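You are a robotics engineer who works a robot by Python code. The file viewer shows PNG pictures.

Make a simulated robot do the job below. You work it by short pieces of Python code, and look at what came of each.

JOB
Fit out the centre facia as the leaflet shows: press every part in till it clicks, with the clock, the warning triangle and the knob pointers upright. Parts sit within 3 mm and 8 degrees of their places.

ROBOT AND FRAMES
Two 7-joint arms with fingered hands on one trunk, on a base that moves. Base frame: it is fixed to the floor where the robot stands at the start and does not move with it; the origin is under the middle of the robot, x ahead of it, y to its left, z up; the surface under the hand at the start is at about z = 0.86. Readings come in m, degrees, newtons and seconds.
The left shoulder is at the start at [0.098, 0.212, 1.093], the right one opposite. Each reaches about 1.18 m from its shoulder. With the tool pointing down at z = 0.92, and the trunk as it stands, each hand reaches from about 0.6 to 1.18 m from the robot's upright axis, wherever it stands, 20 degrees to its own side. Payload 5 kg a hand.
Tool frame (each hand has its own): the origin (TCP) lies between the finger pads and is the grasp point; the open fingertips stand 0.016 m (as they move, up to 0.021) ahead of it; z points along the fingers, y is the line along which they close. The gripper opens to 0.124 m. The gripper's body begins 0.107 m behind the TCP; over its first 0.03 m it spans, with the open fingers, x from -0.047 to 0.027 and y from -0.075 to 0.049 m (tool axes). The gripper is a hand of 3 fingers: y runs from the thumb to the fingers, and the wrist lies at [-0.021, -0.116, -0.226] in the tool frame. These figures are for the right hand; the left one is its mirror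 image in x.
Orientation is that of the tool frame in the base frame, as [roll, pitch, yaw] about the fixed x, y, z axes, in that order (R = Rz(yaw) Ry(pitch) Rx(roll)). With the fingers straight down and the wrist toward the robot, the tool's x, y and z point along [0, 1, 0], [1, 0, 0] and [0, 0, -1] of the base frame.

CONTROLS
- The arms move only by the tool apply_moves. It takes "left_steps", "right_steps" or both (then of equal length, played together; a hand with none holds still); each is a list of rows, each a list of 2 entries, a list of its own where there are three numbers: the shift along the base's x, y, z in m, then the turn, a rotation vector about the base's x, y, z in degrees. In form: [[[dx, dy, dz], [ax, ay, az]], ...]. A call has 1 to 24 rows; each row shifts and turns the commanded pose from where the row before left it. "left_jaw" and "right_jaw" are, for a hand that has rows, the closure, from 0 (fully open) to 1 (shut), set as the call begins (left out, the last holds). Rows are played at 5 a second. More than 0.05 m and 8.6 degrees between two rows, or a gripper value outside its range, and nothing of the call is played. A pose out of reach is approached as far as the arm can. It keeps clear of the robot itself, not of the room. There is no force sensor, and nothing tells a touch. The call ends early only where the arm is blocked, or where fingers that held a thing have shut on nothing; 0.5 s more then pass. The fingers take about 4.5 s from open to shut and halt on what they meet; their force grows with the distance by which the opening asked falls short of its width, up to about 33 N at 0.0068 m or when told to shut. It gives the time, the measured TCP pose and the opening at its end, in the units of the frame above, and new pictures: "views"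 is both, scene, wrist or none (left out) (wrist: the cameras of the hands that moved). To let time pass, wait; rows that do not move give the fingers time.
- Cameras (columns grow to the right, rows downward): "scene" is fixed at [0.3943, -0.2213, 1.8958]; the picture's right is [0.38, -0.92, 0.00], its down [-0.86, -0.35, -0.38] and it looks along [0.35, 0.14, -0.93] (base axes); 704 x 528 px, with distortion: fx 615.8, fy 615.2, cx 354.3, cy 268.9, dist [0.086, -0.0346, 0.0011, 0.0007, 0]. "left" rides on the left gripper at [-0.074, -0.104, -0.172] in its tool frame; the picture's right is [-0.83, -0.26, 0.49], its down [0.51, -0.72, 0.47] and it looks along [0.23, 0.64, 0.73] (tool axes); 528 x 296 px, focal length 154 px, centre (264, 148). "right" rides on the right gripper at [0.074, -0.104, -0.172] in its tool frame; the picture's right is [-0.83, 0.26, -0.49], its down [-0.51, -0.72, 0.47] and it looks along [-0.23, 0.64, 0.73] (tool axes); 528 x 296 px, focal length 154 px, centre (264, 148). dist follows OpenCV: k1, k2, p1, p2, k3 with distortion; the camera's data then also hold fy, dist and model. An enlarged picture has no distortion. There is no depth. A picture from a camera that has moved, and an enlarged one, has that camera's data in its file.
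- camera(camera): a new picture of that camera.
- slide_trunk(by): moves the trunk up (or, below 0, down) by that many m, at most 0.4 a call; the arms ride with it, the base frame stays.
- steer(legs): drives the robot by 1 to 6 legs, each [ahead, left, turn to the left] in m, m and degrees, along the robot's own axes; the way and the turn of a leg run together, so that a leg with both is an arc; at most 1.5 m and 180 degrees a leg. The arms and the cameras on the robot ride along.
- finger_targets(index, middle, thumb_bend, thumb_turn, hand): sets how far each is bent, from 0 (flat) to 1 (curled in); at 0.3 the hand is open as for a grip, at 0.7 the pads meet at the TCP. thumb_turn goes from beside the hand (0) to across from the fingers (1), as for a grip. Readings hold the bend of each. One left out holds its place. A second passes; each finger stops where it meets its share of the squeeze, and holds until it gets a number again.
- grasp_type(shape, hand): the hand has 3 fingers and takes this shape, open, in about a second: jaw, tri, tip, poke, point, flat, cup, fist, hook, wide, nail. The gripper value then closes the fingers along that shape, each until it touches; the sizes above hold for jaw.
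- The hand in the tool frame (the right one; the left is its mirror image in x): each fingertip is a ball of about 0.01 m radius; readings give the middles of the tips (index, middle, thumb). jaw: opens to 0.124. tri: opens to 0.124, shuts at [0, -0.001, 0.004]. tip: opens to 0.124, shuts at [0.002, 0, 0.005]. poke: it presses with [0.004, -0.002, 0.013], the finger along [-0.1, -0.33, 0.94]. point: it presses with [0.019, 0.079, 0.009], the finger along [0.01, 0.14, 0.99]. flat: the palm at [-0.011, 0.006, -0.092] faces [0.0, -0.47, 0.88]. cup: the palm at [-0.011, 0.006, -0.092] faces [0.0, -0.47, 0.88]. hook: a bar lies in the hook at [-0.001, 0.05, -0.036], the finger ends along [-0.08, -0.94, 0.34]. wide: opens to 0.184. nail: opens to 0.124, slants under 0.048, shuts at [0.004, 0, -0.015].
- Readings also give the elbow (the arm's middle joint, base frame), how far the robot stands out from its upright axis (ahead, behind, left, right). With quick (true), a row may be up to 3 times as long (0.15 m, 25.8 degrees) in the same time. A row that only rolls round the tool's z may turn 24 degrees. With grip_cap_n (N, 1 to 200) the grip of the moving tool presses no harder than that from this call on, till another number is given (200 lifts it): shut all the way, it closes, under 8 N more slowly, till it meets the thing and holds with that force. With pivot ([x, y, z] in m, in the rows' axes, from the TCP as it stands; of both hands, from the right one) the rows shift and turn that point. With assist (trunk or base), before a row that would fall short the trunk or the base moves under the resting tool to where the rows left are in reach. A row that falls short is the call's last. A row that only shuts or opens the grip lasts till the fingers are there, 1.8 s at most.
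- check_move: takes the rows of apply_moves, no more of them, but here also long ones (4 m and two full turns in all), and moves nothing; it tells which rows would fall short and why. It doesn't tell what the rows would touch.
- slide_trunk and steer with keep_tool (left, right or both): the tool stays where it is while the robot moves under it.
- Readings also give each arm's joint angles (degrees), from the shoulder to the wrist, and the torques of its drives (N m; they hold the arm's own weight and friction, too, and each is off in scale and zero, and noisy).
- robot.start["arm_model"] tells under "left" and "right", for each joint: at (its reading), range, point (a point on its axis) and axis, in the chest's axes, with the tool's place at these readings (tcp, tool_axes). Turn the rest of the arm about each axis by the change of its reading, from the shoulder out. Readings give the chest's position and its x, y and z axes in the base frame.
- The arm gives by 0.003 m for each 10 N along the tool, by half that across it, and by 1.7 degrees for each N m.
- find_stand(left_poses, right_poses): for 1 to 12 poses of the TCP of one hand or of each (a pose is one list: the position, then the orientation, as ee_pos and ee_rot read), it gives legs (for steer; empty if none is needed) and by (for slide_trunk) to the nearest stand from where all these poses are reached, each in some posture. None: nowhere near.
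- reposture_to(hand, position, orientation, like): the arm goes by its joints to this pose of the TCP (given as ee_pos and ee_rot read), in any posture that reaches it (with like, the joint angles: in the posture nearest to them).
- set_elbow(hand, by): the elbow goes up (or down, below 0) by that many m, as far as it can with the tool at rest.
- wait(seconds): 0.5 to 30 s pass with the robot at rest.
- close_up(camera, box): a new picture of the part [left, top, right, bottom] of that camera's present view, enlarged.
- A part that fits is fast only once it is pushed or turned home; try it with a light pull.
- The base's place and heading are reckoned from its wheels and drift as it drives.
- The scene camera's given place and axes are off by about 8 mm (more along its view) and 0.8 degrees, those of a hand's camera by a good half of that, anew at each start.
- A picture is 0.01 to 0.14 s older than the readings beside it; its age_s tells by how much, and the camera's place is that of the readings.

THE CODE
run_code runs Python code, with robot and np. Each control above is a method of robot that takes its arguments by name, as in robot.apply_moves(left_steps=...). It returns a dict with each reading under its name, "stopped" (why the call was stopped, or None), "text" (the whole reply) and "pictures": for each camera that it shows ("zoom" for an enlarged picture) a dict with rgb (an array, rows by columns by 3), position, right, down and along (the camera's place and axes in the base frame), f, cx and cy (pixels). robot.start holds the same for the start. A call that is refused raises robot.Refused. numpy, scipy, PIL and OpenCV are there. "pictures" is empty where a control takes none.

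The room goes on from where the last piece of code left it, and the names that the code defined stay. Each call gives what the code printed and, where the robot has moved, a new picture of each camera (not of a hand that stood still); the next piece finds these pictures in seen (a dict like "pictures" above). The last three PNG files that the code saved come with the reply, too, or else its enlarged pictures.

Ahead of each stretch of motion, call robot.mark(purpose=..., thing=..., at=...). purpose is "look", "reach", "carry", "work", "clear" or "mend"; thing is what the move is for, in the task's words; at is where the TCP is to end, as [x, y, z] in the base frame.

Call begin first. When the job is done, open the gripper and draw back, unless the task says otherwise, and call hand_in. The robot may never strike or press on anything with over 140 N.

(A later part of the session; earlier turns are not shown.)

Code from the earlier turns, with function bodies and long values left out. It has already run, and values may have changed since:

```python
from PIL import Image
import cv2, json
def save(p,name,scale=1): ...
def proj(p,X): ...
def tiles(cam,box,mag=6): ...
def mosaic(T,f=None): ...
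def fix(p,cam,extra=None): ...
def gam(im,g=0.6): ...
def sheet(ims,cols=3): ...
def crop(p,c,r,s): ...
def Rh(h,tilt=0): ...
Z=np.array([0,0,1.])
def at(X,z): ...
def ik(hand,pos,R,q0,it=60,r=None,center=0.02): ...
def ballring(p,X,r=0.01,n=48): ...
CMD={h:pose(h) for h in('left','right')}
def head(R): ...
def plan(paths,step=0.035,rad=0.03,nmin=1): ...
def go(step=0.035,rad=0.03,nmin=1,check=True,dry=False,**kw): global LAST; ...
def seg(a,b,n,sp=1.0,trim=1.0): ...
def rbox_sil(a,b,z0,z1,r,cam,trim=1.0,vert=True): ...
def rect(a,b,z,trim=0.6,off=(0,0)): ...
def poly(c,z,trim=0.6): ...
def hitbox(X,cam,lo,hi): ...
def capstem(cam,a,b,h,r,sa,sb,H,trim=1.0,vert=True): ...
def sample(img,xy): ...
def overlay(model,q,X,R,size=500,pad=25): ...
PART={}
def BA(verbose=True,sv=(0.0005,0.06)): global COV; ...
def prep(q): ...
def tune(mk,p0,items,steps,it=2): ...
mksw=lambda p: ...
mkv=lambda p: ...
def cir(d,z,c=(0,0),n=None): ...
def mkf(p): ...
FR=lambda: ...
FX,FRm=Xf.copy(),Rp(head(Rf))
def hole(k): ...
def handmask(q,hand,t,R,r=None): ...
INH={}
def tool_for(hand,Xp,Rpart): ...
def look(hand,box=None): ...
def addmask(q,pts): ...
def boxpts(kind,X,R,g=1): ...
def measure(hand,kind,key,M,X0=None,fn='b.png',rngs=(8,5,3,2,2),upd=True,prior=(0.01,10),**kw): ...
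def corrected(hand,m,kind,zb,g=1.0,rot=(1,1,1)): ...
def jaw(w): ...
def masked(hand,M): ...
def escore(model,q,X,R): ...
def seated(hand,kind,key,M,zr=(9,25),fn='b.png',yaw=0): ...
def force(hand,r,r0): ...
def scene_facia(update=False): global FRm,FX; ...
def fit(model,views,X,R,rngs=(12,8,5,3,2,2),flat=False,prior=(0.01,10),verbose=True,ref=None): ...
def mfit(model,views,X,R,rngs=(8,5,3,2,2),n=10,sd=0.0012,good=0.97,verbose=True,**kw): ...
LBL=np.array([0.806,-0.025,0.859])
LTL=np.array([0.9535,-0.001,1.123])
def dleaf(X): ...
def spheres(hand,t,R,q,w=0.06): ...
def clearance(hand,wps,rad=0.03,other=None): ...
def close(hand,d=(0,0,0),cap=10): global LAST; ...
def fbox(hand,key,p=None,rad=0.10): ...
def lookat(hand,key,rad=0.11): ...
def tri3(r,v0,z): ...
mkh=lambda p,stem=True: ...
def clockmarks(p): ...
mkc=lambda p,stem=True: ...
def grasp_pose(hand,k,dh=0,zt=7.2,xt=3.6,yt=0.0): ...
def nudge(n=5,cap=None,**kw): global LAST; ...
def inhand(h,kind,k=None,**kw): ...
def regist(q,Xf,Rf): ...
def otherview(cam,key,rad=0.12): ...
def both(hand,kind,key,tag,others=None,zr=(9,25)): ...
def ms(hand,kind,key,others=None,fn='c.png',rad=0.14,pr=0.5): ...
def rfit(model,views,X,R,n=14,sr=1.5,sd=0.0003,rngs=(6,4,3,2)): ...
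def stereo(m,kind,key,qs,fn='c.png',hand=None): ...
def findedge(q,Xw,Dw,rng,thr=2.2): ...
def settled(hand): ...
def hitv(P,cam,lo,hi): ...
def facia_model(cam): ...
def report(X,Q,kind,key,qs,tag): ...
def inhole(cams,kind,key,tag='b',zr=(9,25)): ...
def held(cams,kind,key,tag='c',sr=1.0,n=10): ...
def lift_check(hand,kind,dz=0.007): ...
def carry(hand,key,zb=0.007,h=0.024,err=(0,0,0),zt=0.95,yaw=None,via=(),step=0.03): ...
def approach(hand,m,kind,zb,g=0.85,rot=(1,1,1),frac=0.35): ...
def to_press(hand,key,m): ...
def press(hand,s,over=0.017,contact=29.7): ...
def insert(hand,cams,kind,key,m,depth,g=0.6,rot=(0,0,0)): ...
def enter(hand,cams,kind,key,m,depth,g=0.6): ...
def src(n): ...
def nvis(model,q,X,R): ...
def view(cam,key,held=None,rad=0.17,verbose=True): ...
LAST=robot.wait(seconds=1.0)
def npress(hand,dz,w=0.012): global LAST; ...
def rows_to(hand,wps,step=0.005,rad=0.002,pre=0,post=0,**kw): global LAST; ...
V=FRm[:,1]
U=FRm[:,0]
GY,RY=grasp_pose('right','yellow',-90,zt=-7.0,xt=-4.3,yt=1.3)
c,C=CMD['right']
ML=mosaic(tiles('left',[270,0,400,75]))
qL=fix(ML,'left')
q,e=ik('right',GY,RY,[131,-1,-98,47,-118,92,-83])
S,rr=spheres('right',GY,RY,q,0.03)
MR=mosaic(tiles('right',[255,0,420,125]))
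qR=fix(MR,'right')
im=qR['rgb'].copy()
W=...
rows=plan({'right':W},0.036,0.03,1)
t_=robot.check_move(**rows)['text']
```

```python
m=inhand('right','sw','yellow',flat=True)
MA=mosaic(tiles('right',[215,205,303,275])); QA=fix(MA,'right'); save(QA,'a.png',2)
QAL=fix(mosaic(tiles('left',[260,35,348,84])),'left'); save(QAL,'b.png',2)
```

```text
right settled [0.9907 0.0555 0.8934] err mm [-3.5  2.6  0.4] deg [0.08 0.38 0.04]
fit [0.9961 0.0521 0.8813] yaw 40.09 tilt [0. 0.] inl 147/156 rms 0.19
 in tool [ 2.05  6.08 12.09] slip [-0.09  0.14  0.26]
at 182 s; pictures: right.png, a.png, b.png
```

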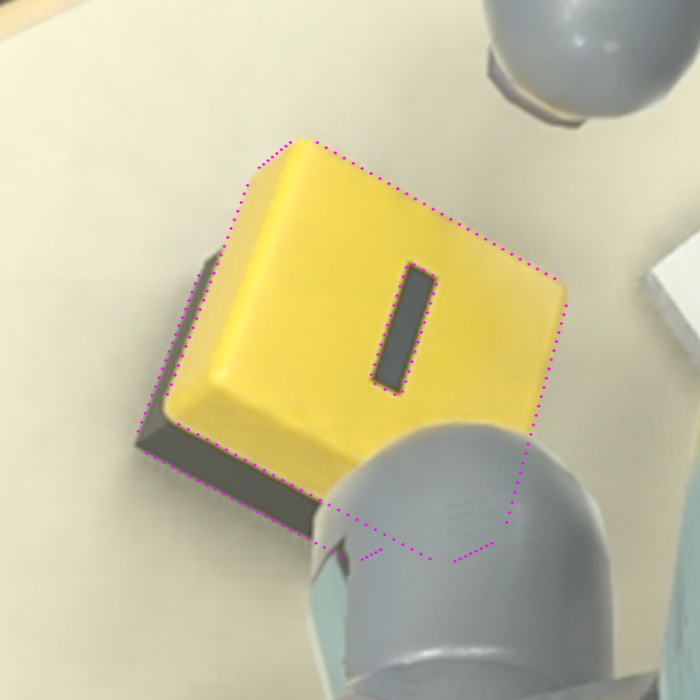

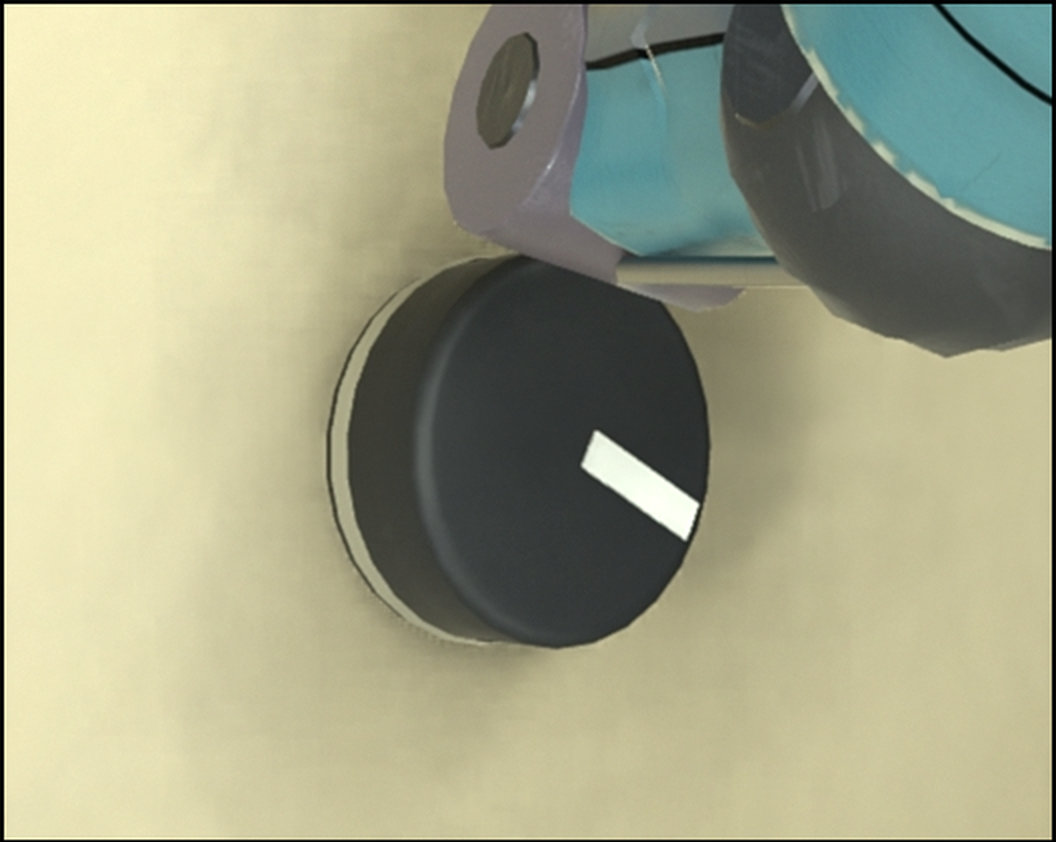

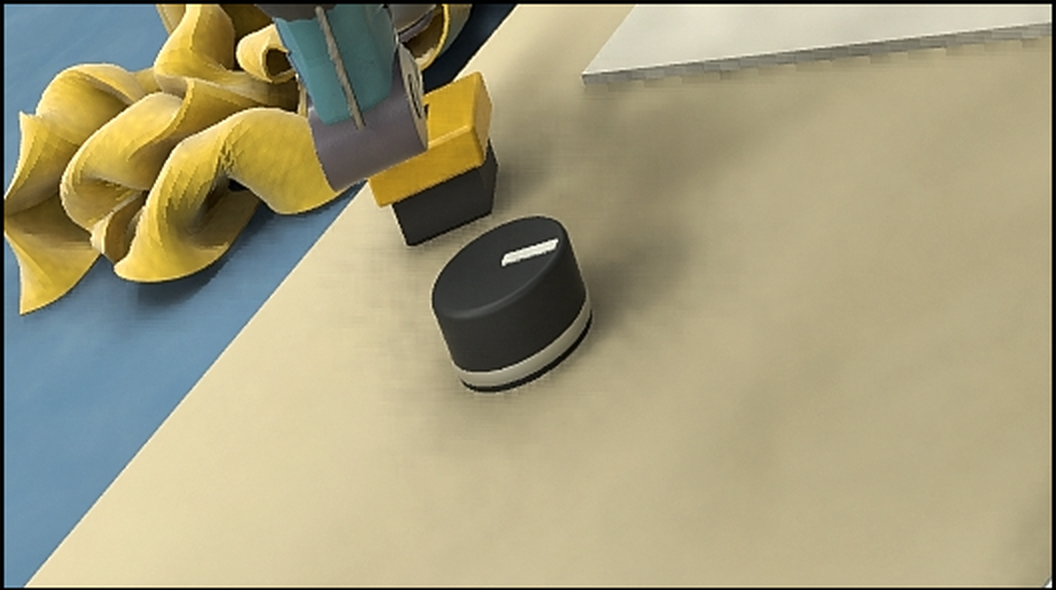

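```python
PART['yellow']=(m['X'],m['Q'])
c,C=CMD['right']; tp=c+C@np.array([-2.0,2.6,18.7])/1e3
go(right=[(at(tp,c[2]-0.006),C),(tp,C)],step=0.008,rad=0.002,check=False)
m=inhand('right','sw','yellow',flat=True)
```

```text
right t 182.8 pos [0.9938 0.0505 0.8754] head -50.0 err mm [-0.5  0.9  1.1] deg [ 0.01  0.14 -0.09] open 0.0321 stopped None
   tips [[3.8, 25.8, -14.2], [-13.4, -3.6, -56.7], [3.0, -26.5, -17.4]] bend [0.7, 0.93, 0.5, 1.0]
   q [129.6, -0.6, -97.7, 46.6, -118.6, 91.6, -83.0] tau [38.26, -2.18, 12.65, -2.42, -1.43, 0.12, 0.36]
right settled [0.9926 0.0506 0.8745] err mm [-1.8  1.   0.2] deg [ 0.14  0.26 -0.05]
fit [0.996  0.0516 0.881 ] yaw 40.18 tilt [-0. -0.] inl 133/135 rms 0.25
 in tool [ 3.19  1.42 -6.45] slip [  1.14  -4.67 -18.54]
at 183 s; pictures: scene, right, right.png
```

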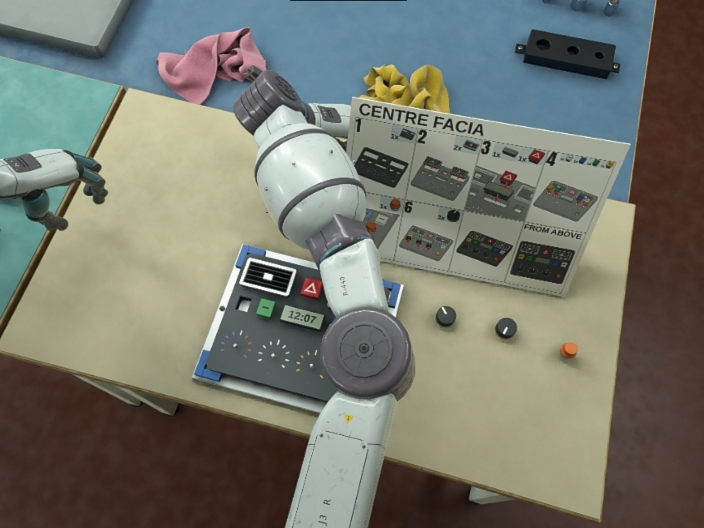

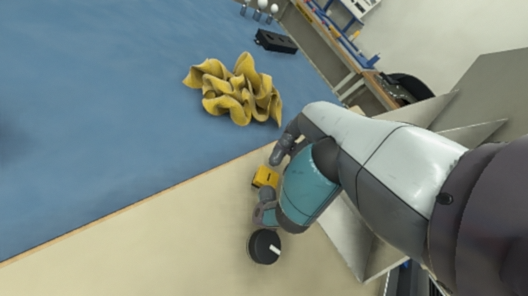

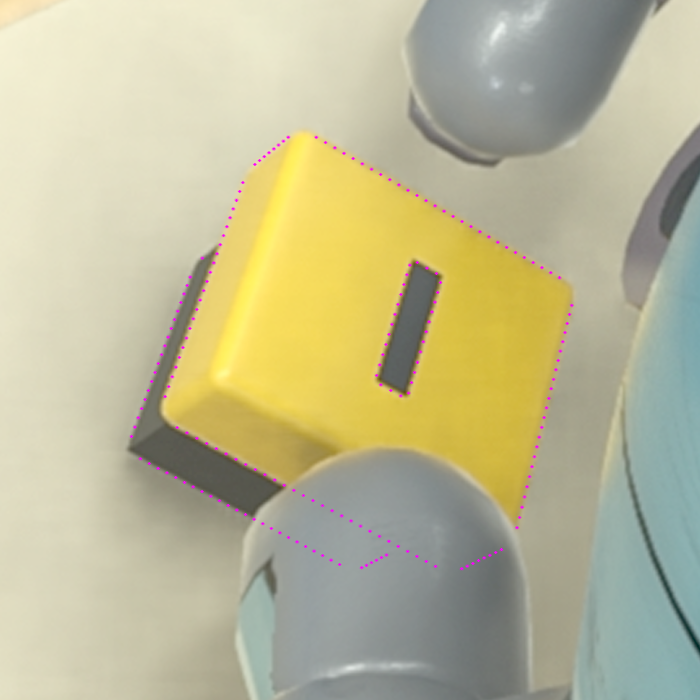

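```python
QA2=fix(mosaic(tiles('right',[215,210,303,280])),'right')
nudge(right=(0,0,0.5),right_jaw=1.0,cap=8,n=6)
m=inhand('right','sw')
x=INH['right'][0]*1e3
if -8.5<x[2]<-4.8 and LAST['right_opening']<0.0215 and LAST['right_opening']>0.015:
    robot.mark(purpose='carry',thing='yellow switch',at=(hole('yellow')+Z*0.005).tolist())
    ok=lift_check('right','sw')
```

```text
right t 184.9 pos [0.994  0.0507 0.8747] head -50.0 err mm [-0.3  1.1  0.9] deg [ 0.01  0.14 -0.09] open 0.0187 stopped None
   tips [[4.5, 16.9, -13.9], [-13.6, -3.9, -70.7], [3.1, -22.7, -17.0]] bend [0.73, 1.0, 0.5, 1.0]
   q [129.5, -0.8, -97.7, 46.1, -118.6, 91.5, -83.2] tau [36.75, -2.79, 11.94, -2.16, -1.05, 0.29, 0.39]
right settled [0.9946 0.0508 0.8757] err mm [0.2 1.2 1.9] deg [-0.    0.22  0.02]
fit [0.9974 0.0522 0.8832] yaw 41.81 tilt [-2.87  3.44] inl 114/121 rms 0.20
 in tool [ 3.06  0.71 -7.58] slip [-0.13 -0.71 -1.13]
right t 185.8 pos [0.9945 0.0518 0.8809] head -50.0 err mm [0.2 2.2 0.1] deg [-0.05  0.22 -0.09] open 0.0185 stopped None
   tips [[4.5, 16.9, -13.9], [-12.6, -2.5, -70.8], [3.1, -23.5, -16.0]] bend [0.73, 1.0, 0.5, 1.0]
   q [129.9, -0.8, -97.6, 46.2, -118.4, 91.8, -83.4] tau [39.06, -0.99, 12.5, -2.39, -1.36, 0.29, 0.42]
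right settled [0.9939 0.0517 0.8808] err mm [-0.4  2.1  0. ] deg [ 0.11  0.29 -0.04]
fit [0.9966 0.0532 0.8879] yaw 42.46 tilt [-2.11  5.09] inl 110/122 rms 0.20
 in tool [ 3.02  0.56 -7.1 ] slip [-0.04 -0.15  0.48]
moved in hand 0.50 mm 2.07 deg
at 186 s; pictures: scene, right, right.png
```

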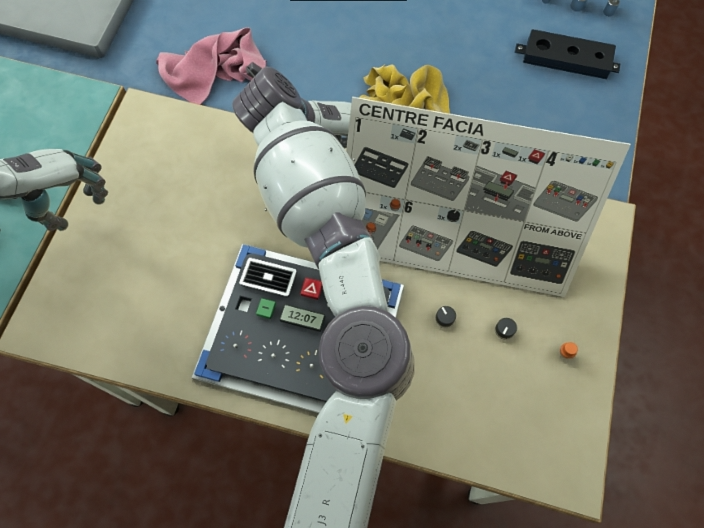

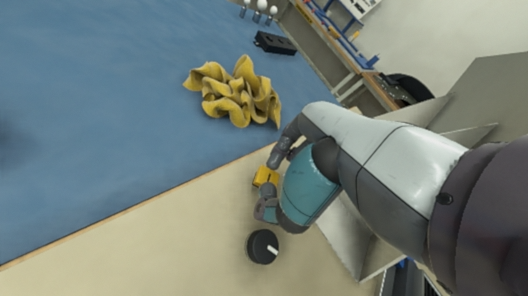

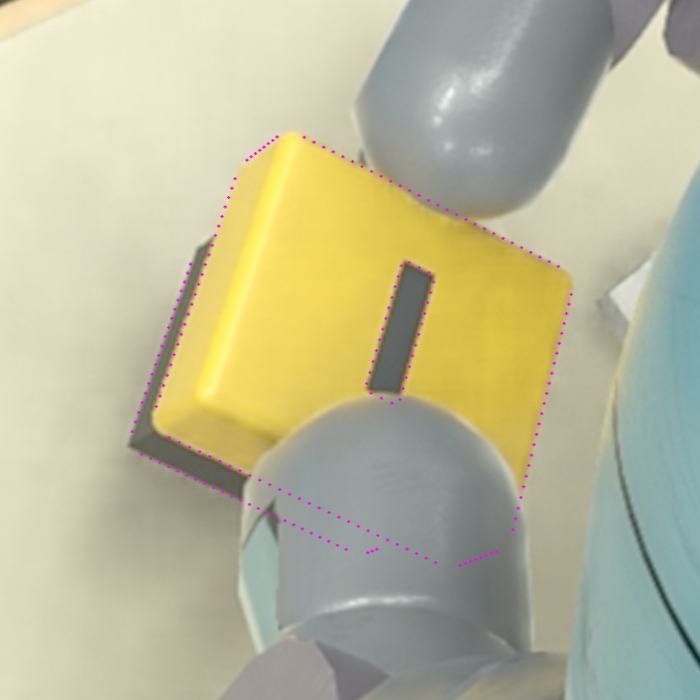

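```python
c,C=CMD['right']; tp,tR=tool_for('right',hole('yellow')+Z*0.031,FRm); print(tp,head(tR),tR[:,2])
W=[(at(c,0.912),C),(np.array([0.975,0.105,0.93]),C),(np.array([0.80,0.125,0.935]),Rh(-66)),(at(tp,0.93),tR),(tp,tR)]
clearance('right',W,0.025); rows=go(right=W,dry=True,step=0.028,rad=0.025); print(len(rows['right_steps']))
```

```text
[0.6426 0.0845 0.9094] -86.41496869242032 [ 0.0203  0.0977 -0.995 ]
clearance leaflet (np.float64(0.042), 16, 0) other arm (np.float64(0.087), (17, 5), 371) end q [ 148.    8. -108.  101.  -75.  104.   -7.] e 0.0000
CHECK: every row is in reach
right fingertips at the last pose, as now bent (base frame): [[0.648, 0.066, 0.922], [0.628, 0.081, 0.98], [0.644, 0.107, 0.928]]
18
at 186 s; pictures: scene
```

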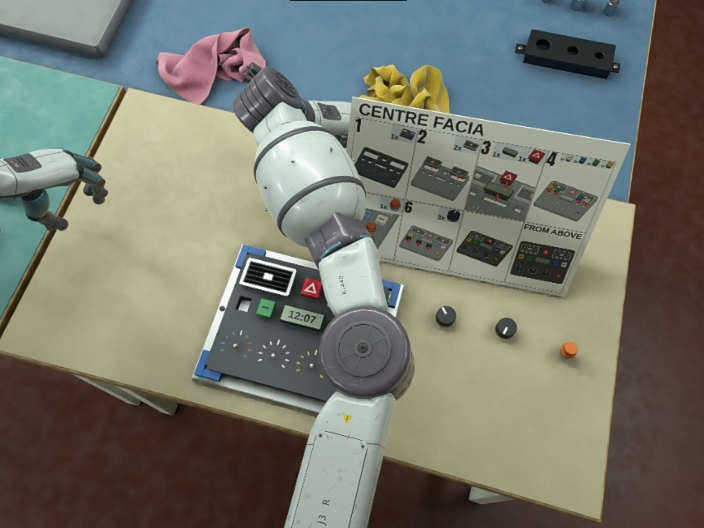

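```python
go(right=W,step=0.028,rad=0.025)
m=held(['right','left'],'sw','yellow')
```

```text
right t 189.9 pos [0.6444 0.0868 0.909 ] head -86.5 err mm [ 1.8  2.3 -0.4] deg [-0.02 -0.1  -0.14] open 0.0183 stopped None
   tips [[5.8, 18.4, -13.9], [-12.6, -2.5, -70.8], [3.1, -23.5, -16.0]] bend [0.73, 1.0, 0.5, 1.0]
   q [147.5, 8.1, -107.4, 100.2, -75.8, 104.3, -6.8] tau [29.74, 3.95, 15.94, -4.38, -0.55, 1.31, 0.37]
right settled [0.6435 0.0866 0.9091] err mm [ 0.9  2.1 -0.3] deg [ 0.03 -0.03 -0.09]
fit [ 0.5756 -0.0043  0.8851] yaw 6.18 tilt [ 0.16 -0.26] inl 582/588 rms 0.23
    of 628 tries 2
fit [ 0.5775 -0.0014  0.8862] yaw 6.16 tilt [ 0.1 -0.1] inl 530/567 rms 0.27
    of 728 tries 1
  starts [182, 182, 182, 181, 181, 181, 181, 181, 181, 127]
fit [0.6495 0.0863 0.9177] yaw 5.77 tilt [-0.14  0.35] inl 180/202 rms 0.31
 == yellow top [-2.41  4.32 32.16] bottom [-2.26  4.36  8.16] rot [ 0.1  -0.36 -0.23] | in tool [ 3.37 -0.2  -8.27] TCP rel [-3.12  1.23 23.82]
    in-hand change [ 0.35 -0.76 -1.16] [-0.11 -0.06 -0.04] arm err uvz [-1.76  4.   -0.09]
at 190 s; pictures: scene, right, c.png
```

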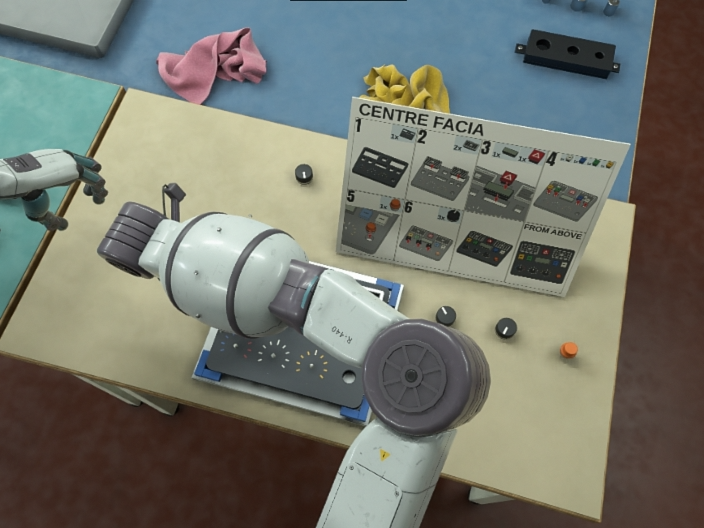

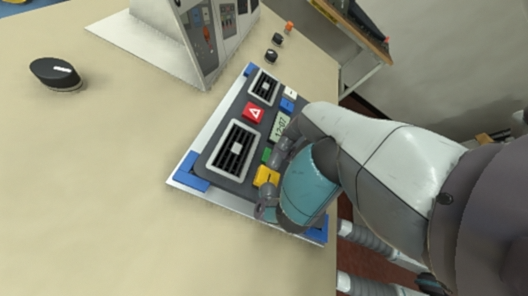

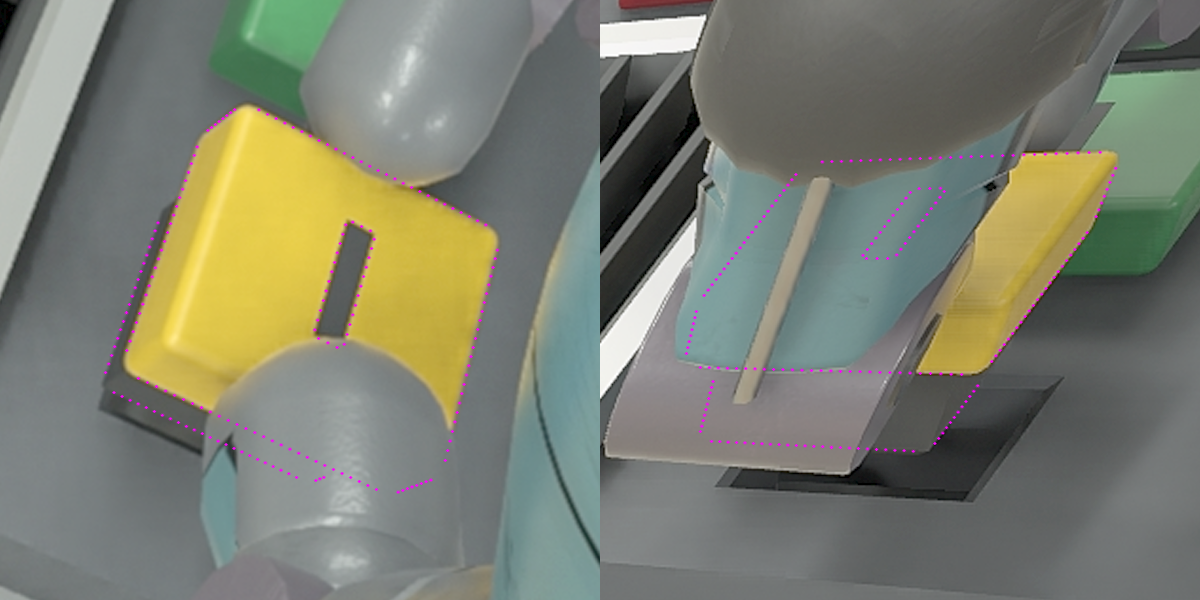

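```python
def approach2(hand,m,kind,zb,gu,gv,rot=(0,0,0),frac=0.35):
    m2=dict(m); m2['bot']=m['bot']*[gu,gv,1]; return approach(hand,m2,kind,zb,1.0,rot,frac)
r1=approach2('right',m,'sw',2.0,0.6,0.85); m=held(['right','left'],'sw','yellow')
for q in m['qs']:
    X,Q=fit('sw',[q],m['X'],m['Q'],(3,2),prior=(0.005,1)); report(X,Q,'sw','yellow',[q],None)
```

```text
right t 191.2 pos [0.638  0.0839 0.9026] head -86.7 err mm [-1.   1.1 -0.7] deg [ 0.17  0.01 -0.23] open 0.0184 stopped None
   tips [[5.8, 18.4, -13.9], [-12.6, -2.5, -70.8], [3.1, -23.5, -16.0]] bend [0.73, 1.0, 0.5, 1.0]
   q [147.0, 8.4, -107.6, 101.1, -76.1, 103.7, -6.1] tau [30.62, 3.43, 16.11, -3.82, -0.61, 1.14, 0.44]
right settled [0.6375 0.0846 0.9018] err mm [-1.5  1.8 -1.5] deg [ 0.35  0.   -0.15]
fit [ 0.5736 -0.0043  0.8851] yaw 6.12 tilt [ 0.05 -0.22] inl 597/602 rms 0.23
    of 626 tries 2
fit [ 0.5776 -0.0014  0.886 ] yaw 6.17 tilt [ 0.09 -0.1 ] inl 560/590 rms 0.28
    of 726 tries 1
  starts [181, 180, 180, 179, 179, 179, 177, 177, 174, 170]
fit [0.6455 0.0844 0.9103] yaw 5.65 tilt [-0.06 -0.52] inl 178/206 rms 0.31
 == yellow top [-0.94  0.09 24.72] bottom [-1.16  0.14  0.72] rot [ 0.11  0.51 -0.35] | in tool [ 3.36 -0.25 -8.18] TCP rel [-1.66 -3.01 16.46]
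    in-hand change [-0.01 -0.05  0.08] [0.49 0.1  0.13] arm err uvz [-1.65  3.48 -1.28]
fit [0.6451 0.0838 0.9091] yaw 5.57 tilt [-0.18 -0.81] inl 115/123 rms 0.21
 == yellow top [-0.36 -0.31 23.55] bottom [-0.69 -0.2  -0.44] rot [ 0.26  0.78 -0.42] | in tool [ 2.95  0.47 -7.09] TCP rel [-1.66 -3.01 16.46]
fit [0.6442 0.0888 0.9141] yaw 5.99 tilt [-0.13 -1.18] inl 77/82 rms 0.22
 == yellow top [-5.48 -0.7  28.56] bottom [-5.97 -0.59  4.56] rot [ 0.25  1.17 -0.  ] | in tool [-301.6    71.53   47.19] TCP rel [-307.89   67.65   75.29]
at 191 s; pictures: scene, right, c.png
```

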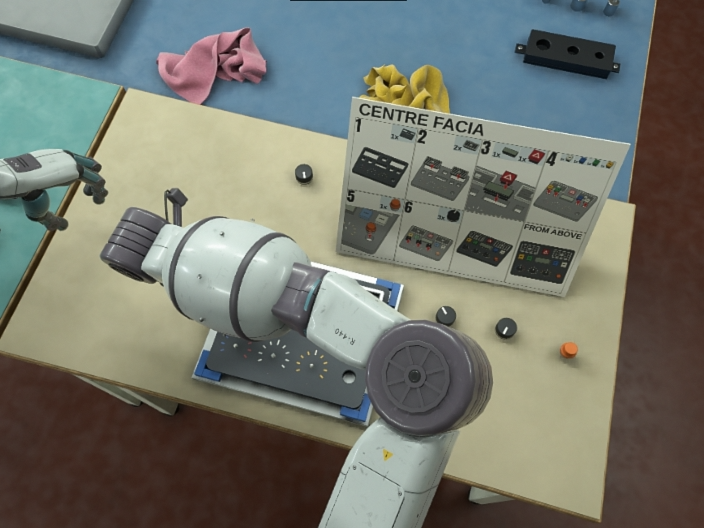

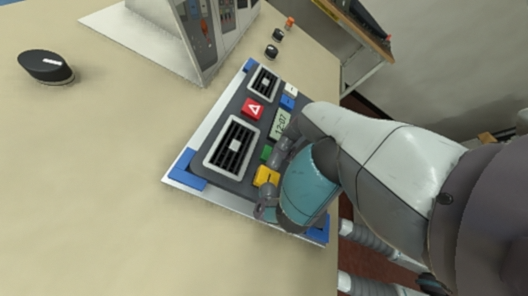

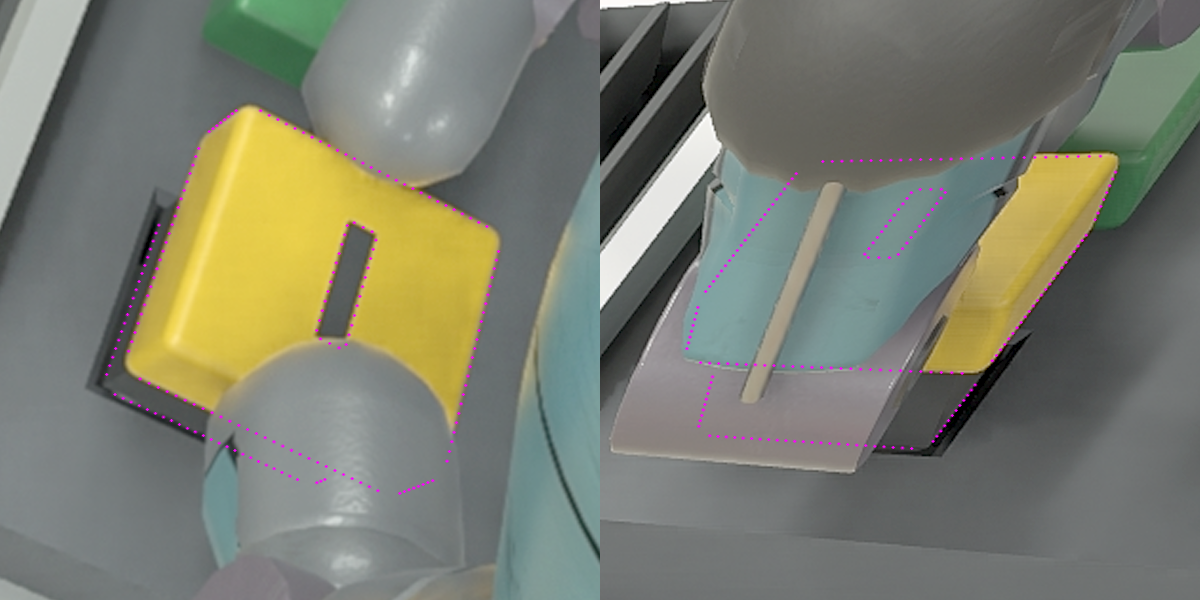

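```python
r1=LAST; c,C=CMD['right']; d=U*0.0008
rows_to('right',[(c+d,C),(c+d-Z*0.0028,C)],step=0.0011,rad=0.0003); force('right',LAST,r1); m=held(['right','left'],'sw_cap','yellow',n=6,sr=.5)
```

```text
right t 192.5 pos [0.638  0.0821 0.9005] head -86.7 err mm [-1.1  0.1  0. ] deg [ 0.17  0.01 -0.23] open 0.0174 stopped None
   tips [[5.6, 17.2, -13.6], [-12.6, -2.5, -70.8], [3.1, -23.5, -16.0]] bend [0.73, 1.0, 0.5, 1.0]
   q [147.5, 8.4, -108.1, 101.4, -75.8, 103.2, -6.1] tau [29.29, 3.13, 15.25, -4.2, -0.67, 1.23, 0.49]
   force on world N [ 0.5 -0.7 -1.8]
right settled [0.6382 0.0833 0.8997] err mm [-0.9  1.3 -0.8] deg [ 0.28  0.07 -0.2 ]
fit [ 0.5745 -0.0042  0.8847] yaw 6.06 tilt [ 0.13 -0.14] inl 594/600 rms 0.23
    of 625 tries 1
fit [ 0.5776 -0.0014  0.8861] yaw 6.17 tilt [ 0.09 -0.1 ] inl 564/597 rms 0.28
    of 726 tries 1
  starts [128, 128, 127, 127, 127, 127]
fit [0.6455 0.0839 0.9084] yaw 4.91 tilt [0.76 2.27] inl 129/160 rms 0.28
 == yellow top [-0.46  0.04 22.87] bottom [ 0.45 -0.37 -1.11] rot [-0.97 -2.19 -1.07] | in tool [ 3.65 -1.07 -7.75] TCP rel [-0.33 -3.4  14.96]
    in-hand change [ 0.3  -0.83  0.44] [-2.77 -0.9   0.74] arm err uvz [-1.12  3.08  0.02]
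at 193 s; pictures: scene, c.png
```

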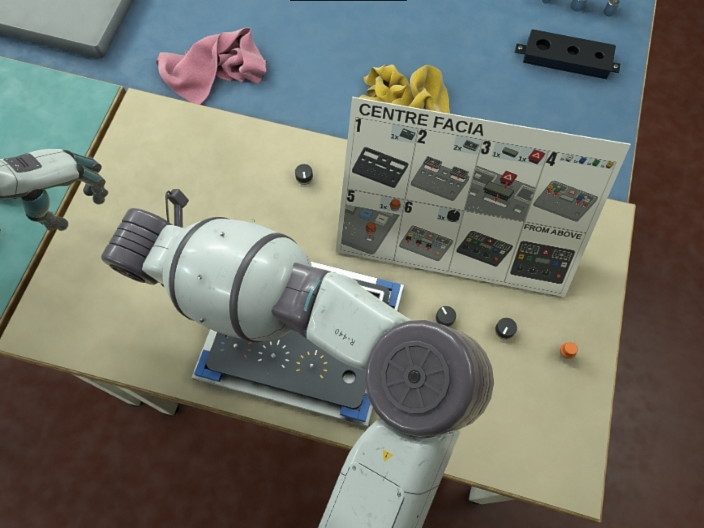

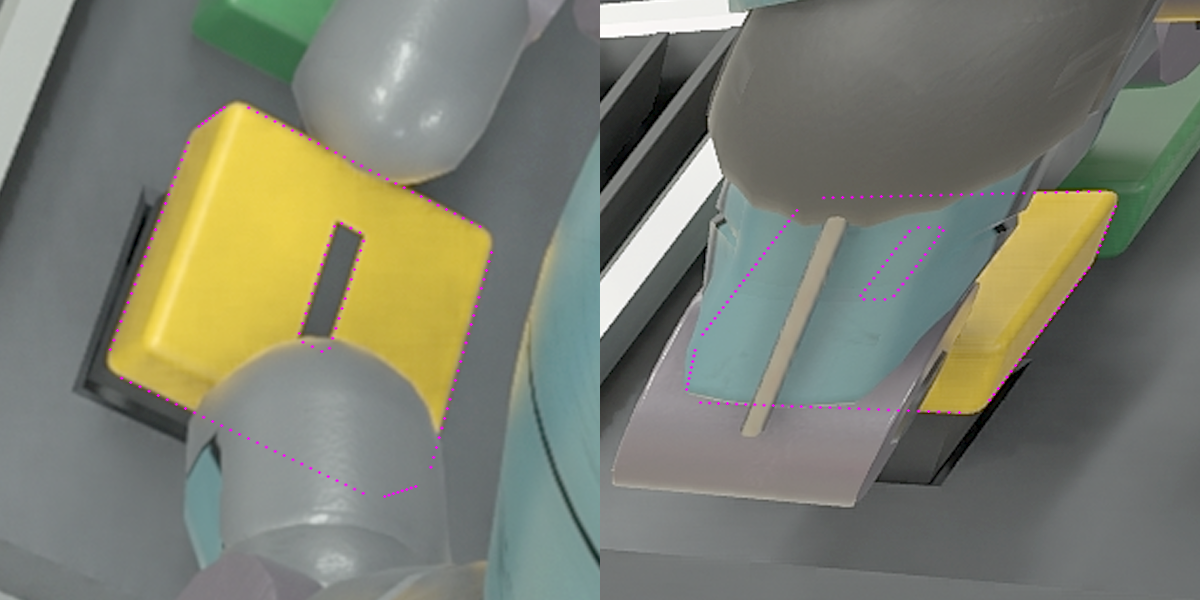

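```python
ims=[]
for q in m['qs']:
    u=proj(q,hole('yellow')+Z*0.006)[0]; r_=np.linalg.norm(proj(q,hole('yellow')+Z*0.006+V*0.024)[0]-u); k=crop(q,u,r_,350/r_); im=gam(k['rgb'],0.5).copy()
    for e in rect(21,25,0): a=proj(k,hole('yellow')+FRm@e[0]/1e3)[0]; cv2.circle(im,tuple(int(b) for b in a),1,(0,255,255),-1)
    for e in rect(20,24,-22.9): a=proj(k,m['X']+m['Q']@e[0]/1e3)[0]; cv2.circle(im,tuple(int(b) for b in a),1,(255,0,255),-1)
    ims.append(im)
Image.fromarray(sheet(ims,2)).save('a.png')
q=m['qs'][0]; X,Q=fit('sw_cap',[q],m['X'],m['Q'],(3,2),prior=(0.005,5)); report(X,Q,'sw','yellow',[q],None);
```

```text
fit [0.6451 0.0831 0.907 ] yaw 4.88 tilt [0.18 1.78] inl 84/96 rms 0.15
 == yellow top [ 0.26 -0.45 21.49] bottom [ 1.  -0.6 -2.5] rot [-0.35 -1.76 -1.11] | in tool [ 3.16 -0.19 -6.46] TCP rel [-0.33 -3.4  14.96]
at 193 s; pictures: a.png
```

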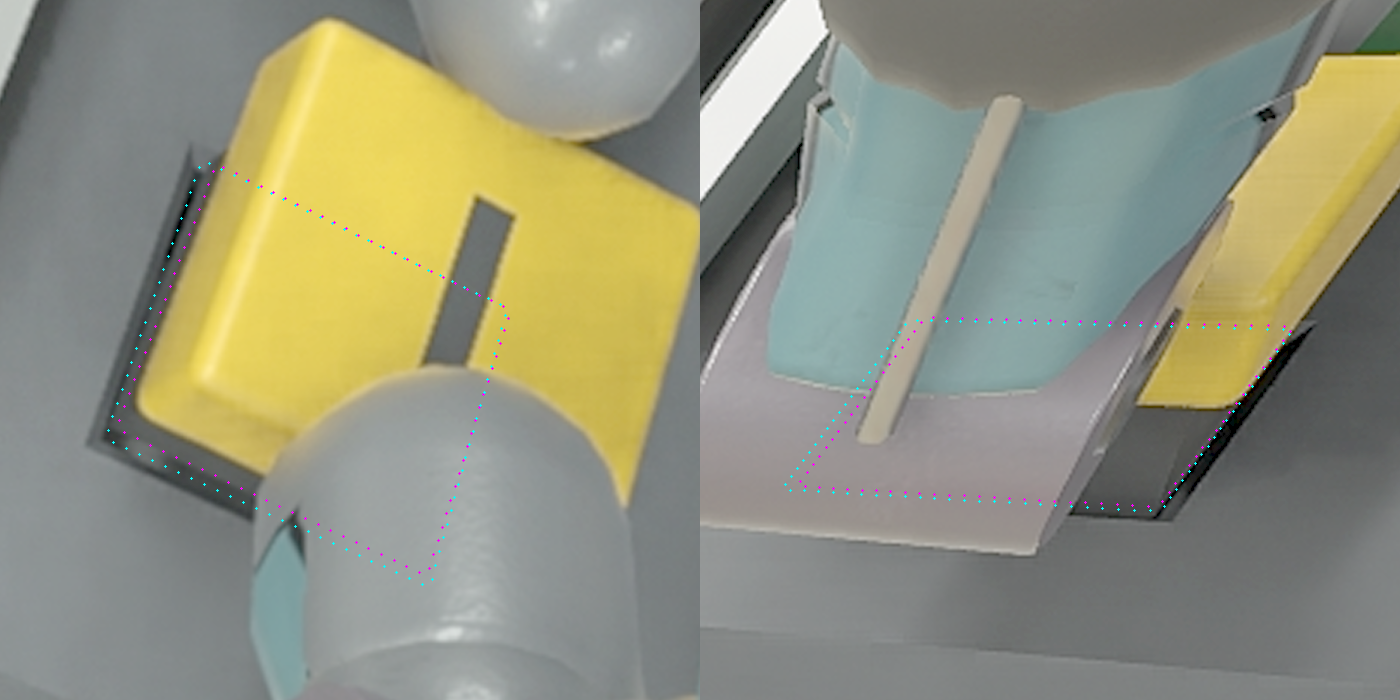

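```python
c,C=CMD['right']
rows_to('right',[(c+V*0.0003-Z*0.003,C)],step=0.0015,rad=0.0003); F=force('right',LAST,r1); m=held(['right','left'],'sw_cap','yellow',n=6,sr=.7)
```

```text
right t 193.4 pos [0.6402 0.0834 0.8968] head -86.6 err mm [ 0.8  1.4 -0.7] deg [ 0.07  0.01 -0.14] open 0.0174 stopped None
   tips [[5.6, 17.2, -13.6], [-12.6, -2.5, -70.8], [3.1, -23.5, -16.0]] bend [0.73, 1.0, 0.5, 1.0]
   q [147.1, 8.3, -108.2, 101.2, -76.1, 103.1, -6.1] tau [30.04, 1.97, 15.68, -3.99, -0.77, 1.08, 0.41]
   force on world N [ 0.4  0.4 -1. ]
right settled [0.6393 0.0835 0.8967] err mm [-0.1  1.5 -0.8] deg [ 0.27  0.07 -0.15]
fit [ 0.5747 -0.0048  0.8854] yaw 6.12 tilt [ 0.08 -0.15] inl 592/596 rms 0.23
    of 624 tries 1
fit [ 0.5776 -0.0014  0.8861] yaw 6.17 tilt [ 0.09 -0.1 ] inl 561/595 rms 0.28
    of 723 tries 1
  starts [128, 128, 128, 128, 127, 127]
fit [0.6465 0.0848 0.9043] yaw 5.19 tilt [2.67 3.09] inl 128/162 rms 0.26
 == yellow top [-1.21  1.17 18.81] bottom [-0.04 -0.08 -5.13] rot [-2.96 -2.82 -0.73] | in tool [ 3.77 -1.19 -7.44] TCP rel [-0.94 -2.41 11.19]
    in-hand change [ 0.11 -0.12  0.3 ] [-0.69 -1.94 -0.14] arm err uvz [-1.73  3.77 -0.75]
at 193 s; pictures: scene, right, c.png
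```

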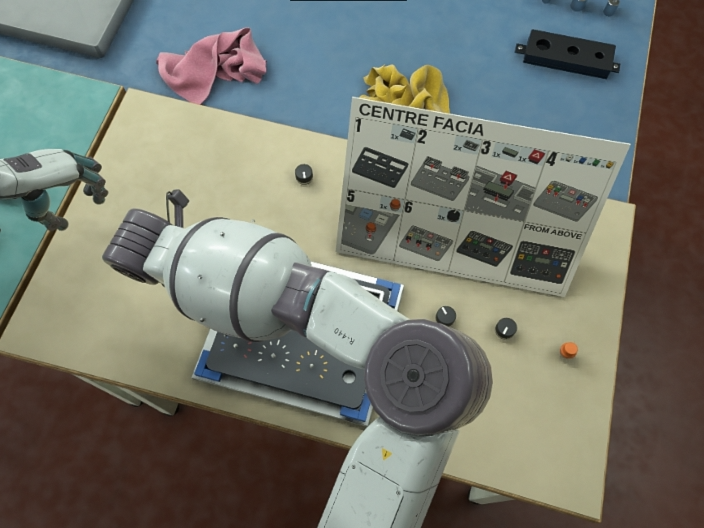

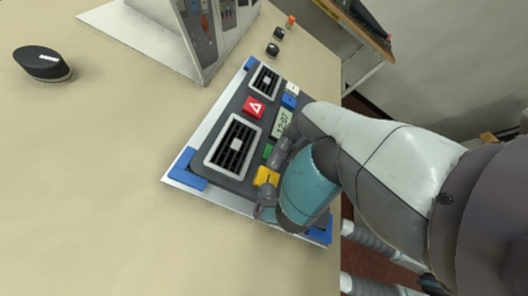

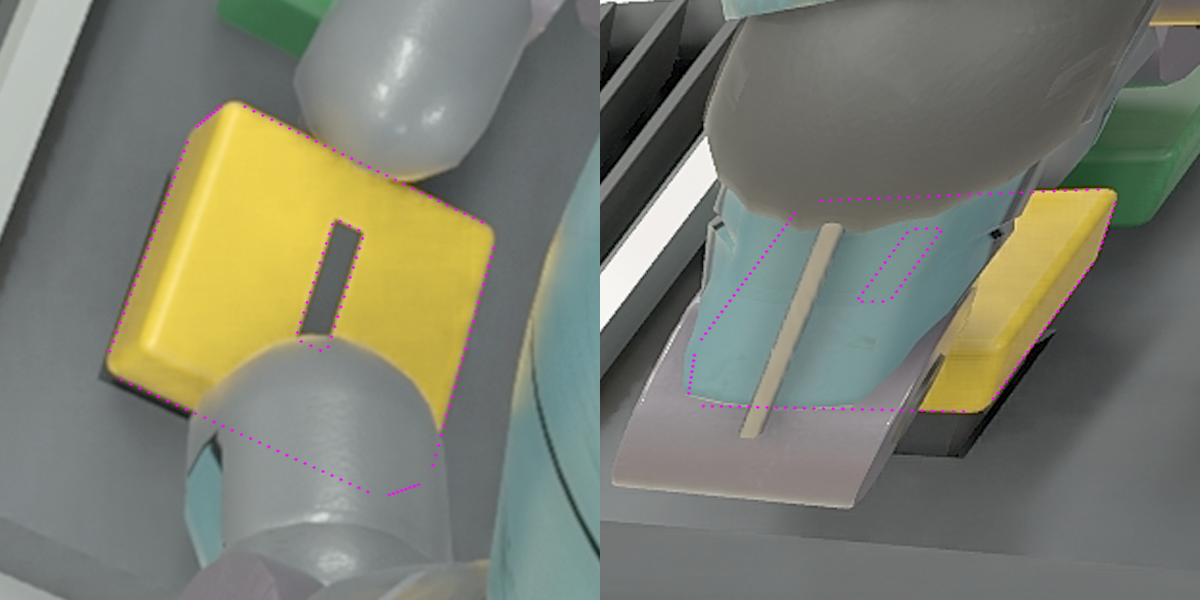

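```python
def nail_pose(key,heading,z,err,xt=4.3,yt=1.6):
    Rg=Rh(heading); return hole(key)+Z*z/1e3-Rg[:,0]*xt/1e3-Rg[:,1]*yt/1e3-FRm@np.array(err)/1e3,Rg
robot.mark(purpose='work',thing='yellow switch',at=(hole('yellow')+Z*0.007).tolist())
tp,Rg=nail_pose('yellow',-86,11.5,(-1.5,3.4,-0.5))
rows_to('right',[(tp,Rg)],step=0.006,pre=2,right_jaw=jaw(0.026))
s=inhole(['right','left'],'sw_cap','yellow')
```

```text
right t 196.4 pos [0.6383 0.0849 0.8976] head -86.2 err mm [0.4 2.  0.1] deg [ 0.1   0.01 -0.2 ] open 0.027 stopped None
   tips [[3.6, 23.0, -14.4], [-12.6, -4.5, -57.6], [3.4, -23.6, -16.1]] bend [0.71, 0.93, 0.5, 1.0]
   q [147.4, 5.0, -109.6, 98.5, -75.0, 107.1, -7.4] tau [29.43, 3.84, 16.17, -5.06, -0.67, 1.38, 0.51]
right settled [0.638  0.0848 0.8965] err mm [ 0.2  1.9 -1.1] deg [ 0.38 -0.02 -0.1 ]
fit [ 0.5746 -0.0051  0.8851] yaw 6.18 tilt [ 0.16 -0.24] inl 613/628 rms 0.23
    of 655 tries 1
fit [ 0.5777 -0.0014  0.886 ] yaw 6.18 tilt [ 0.11 -0.12] inl 506/558 rms 0.28
    of 722 tries 1
fit [0.6454 0.0835 0.8974] yaw 4.69 tilt [ 0.68 -0.52] inl 153/166 rms 0.29
 == yellow top [-0.06 -0.05 11.85] bottom [ -0.31  -0.31 -12.15] rot [-0.63  0.58 -1.32] | in tool [ 3.4   2.35 -0.68] TCP rel [-2.55 -3.35 11.17]
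at 196 s; pictures: scene, right, b.png
```

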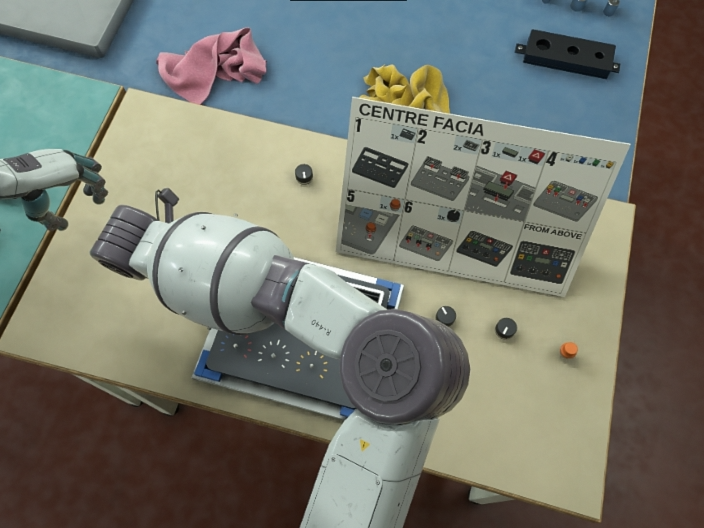

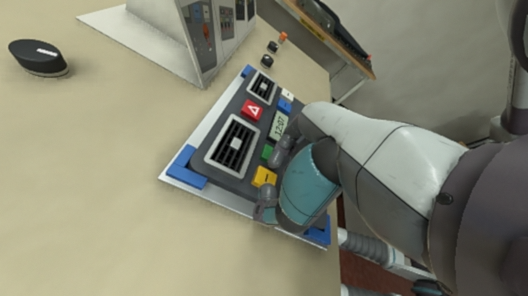

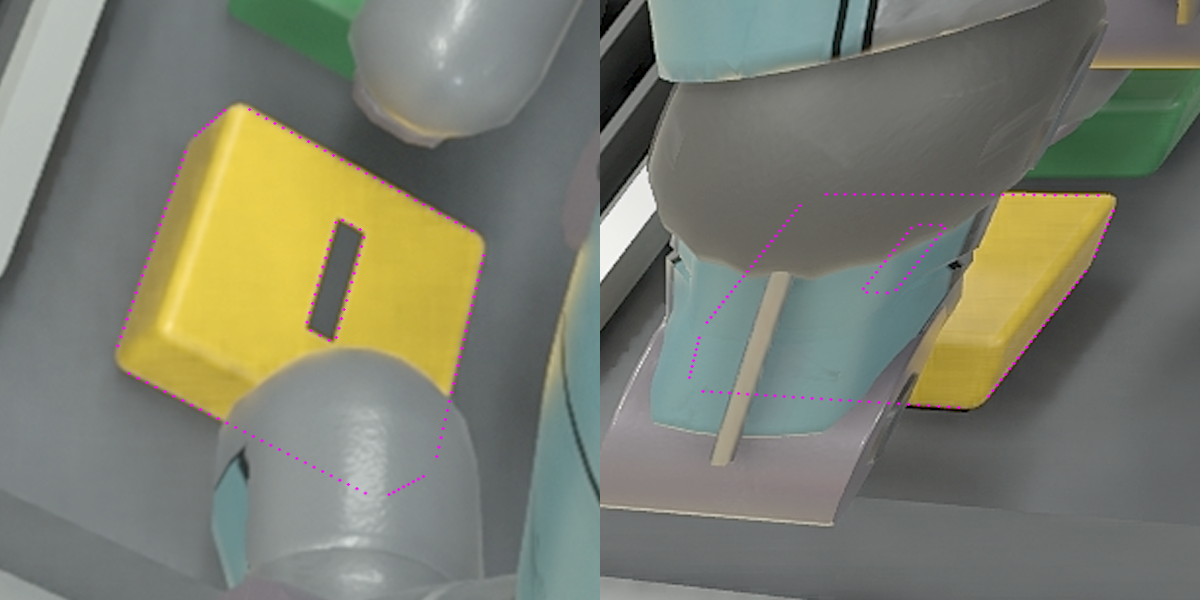

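```python
c,C=CMD['right']; cUp=c.copy(); r1=LAST
rows_to('right',[(c-Z*0.0155,C)],step=0.005,pre=6,right_jaw=jaw(0.007),grip_cap_n=200); force('right',LAST,r1)
s=inhole(['right','left'],'sw_cap','yellow')
```

```text
right t 199.7 pos [0.6386 0.0822 0.8918] head -86.3 err mm [ 0.7 -0.7  9.8] deg [ 0.15 -0.69 -0.3 ] open 0.0089 stopped None
   tips [[6.8, 9.9, -18.5], [-12.6, -3.7, -60.2], [3.5, -9.6, -19.3]] bend [0.76, 0.95, 0.52, 1.0]
   q [146.8, 5.0, -109.9, 98.7, -75.7, 106.8, -6.7] tau [23.38, -0.43, 11.89, -3.01, -0.31, -1.7, 0.07]
   force on world N [  0.5   5.3 -15.3]
right settled [0.6371 0.0832 0.8905] err mm [-0.8  0.3  8.5] deg [ 0.19 -0.64 -0.34]
fit [ 0.5739 -0.0053  0.8852] yaw 6.13 tilt [ 0.12 -0.09] inl 598/608 rms 0.23
    of 638 tries 1
fit [ 0.5793 -0.0031  0.8844] yaw 6.17 tilt [ 0.09 -0.09] inl 544/601 rms 0.28
    of 730 tries 1
fit [0.6456 0.0834 0.8963] yaw 5.94 tilt [ 0.7  -0.61] inl 107/131 rms 0.24
 == yellow top [ 0.09  0.12 10.74] bottom [ -0.2   -0.15 -13.25] rot [-0.63  0.68 -0.06] | in tool [ 4.06  1.13 -5.45] TCP rel [-1.22 -3.82  5.25]
at 200 s; pictures: scene, right, b.png
```

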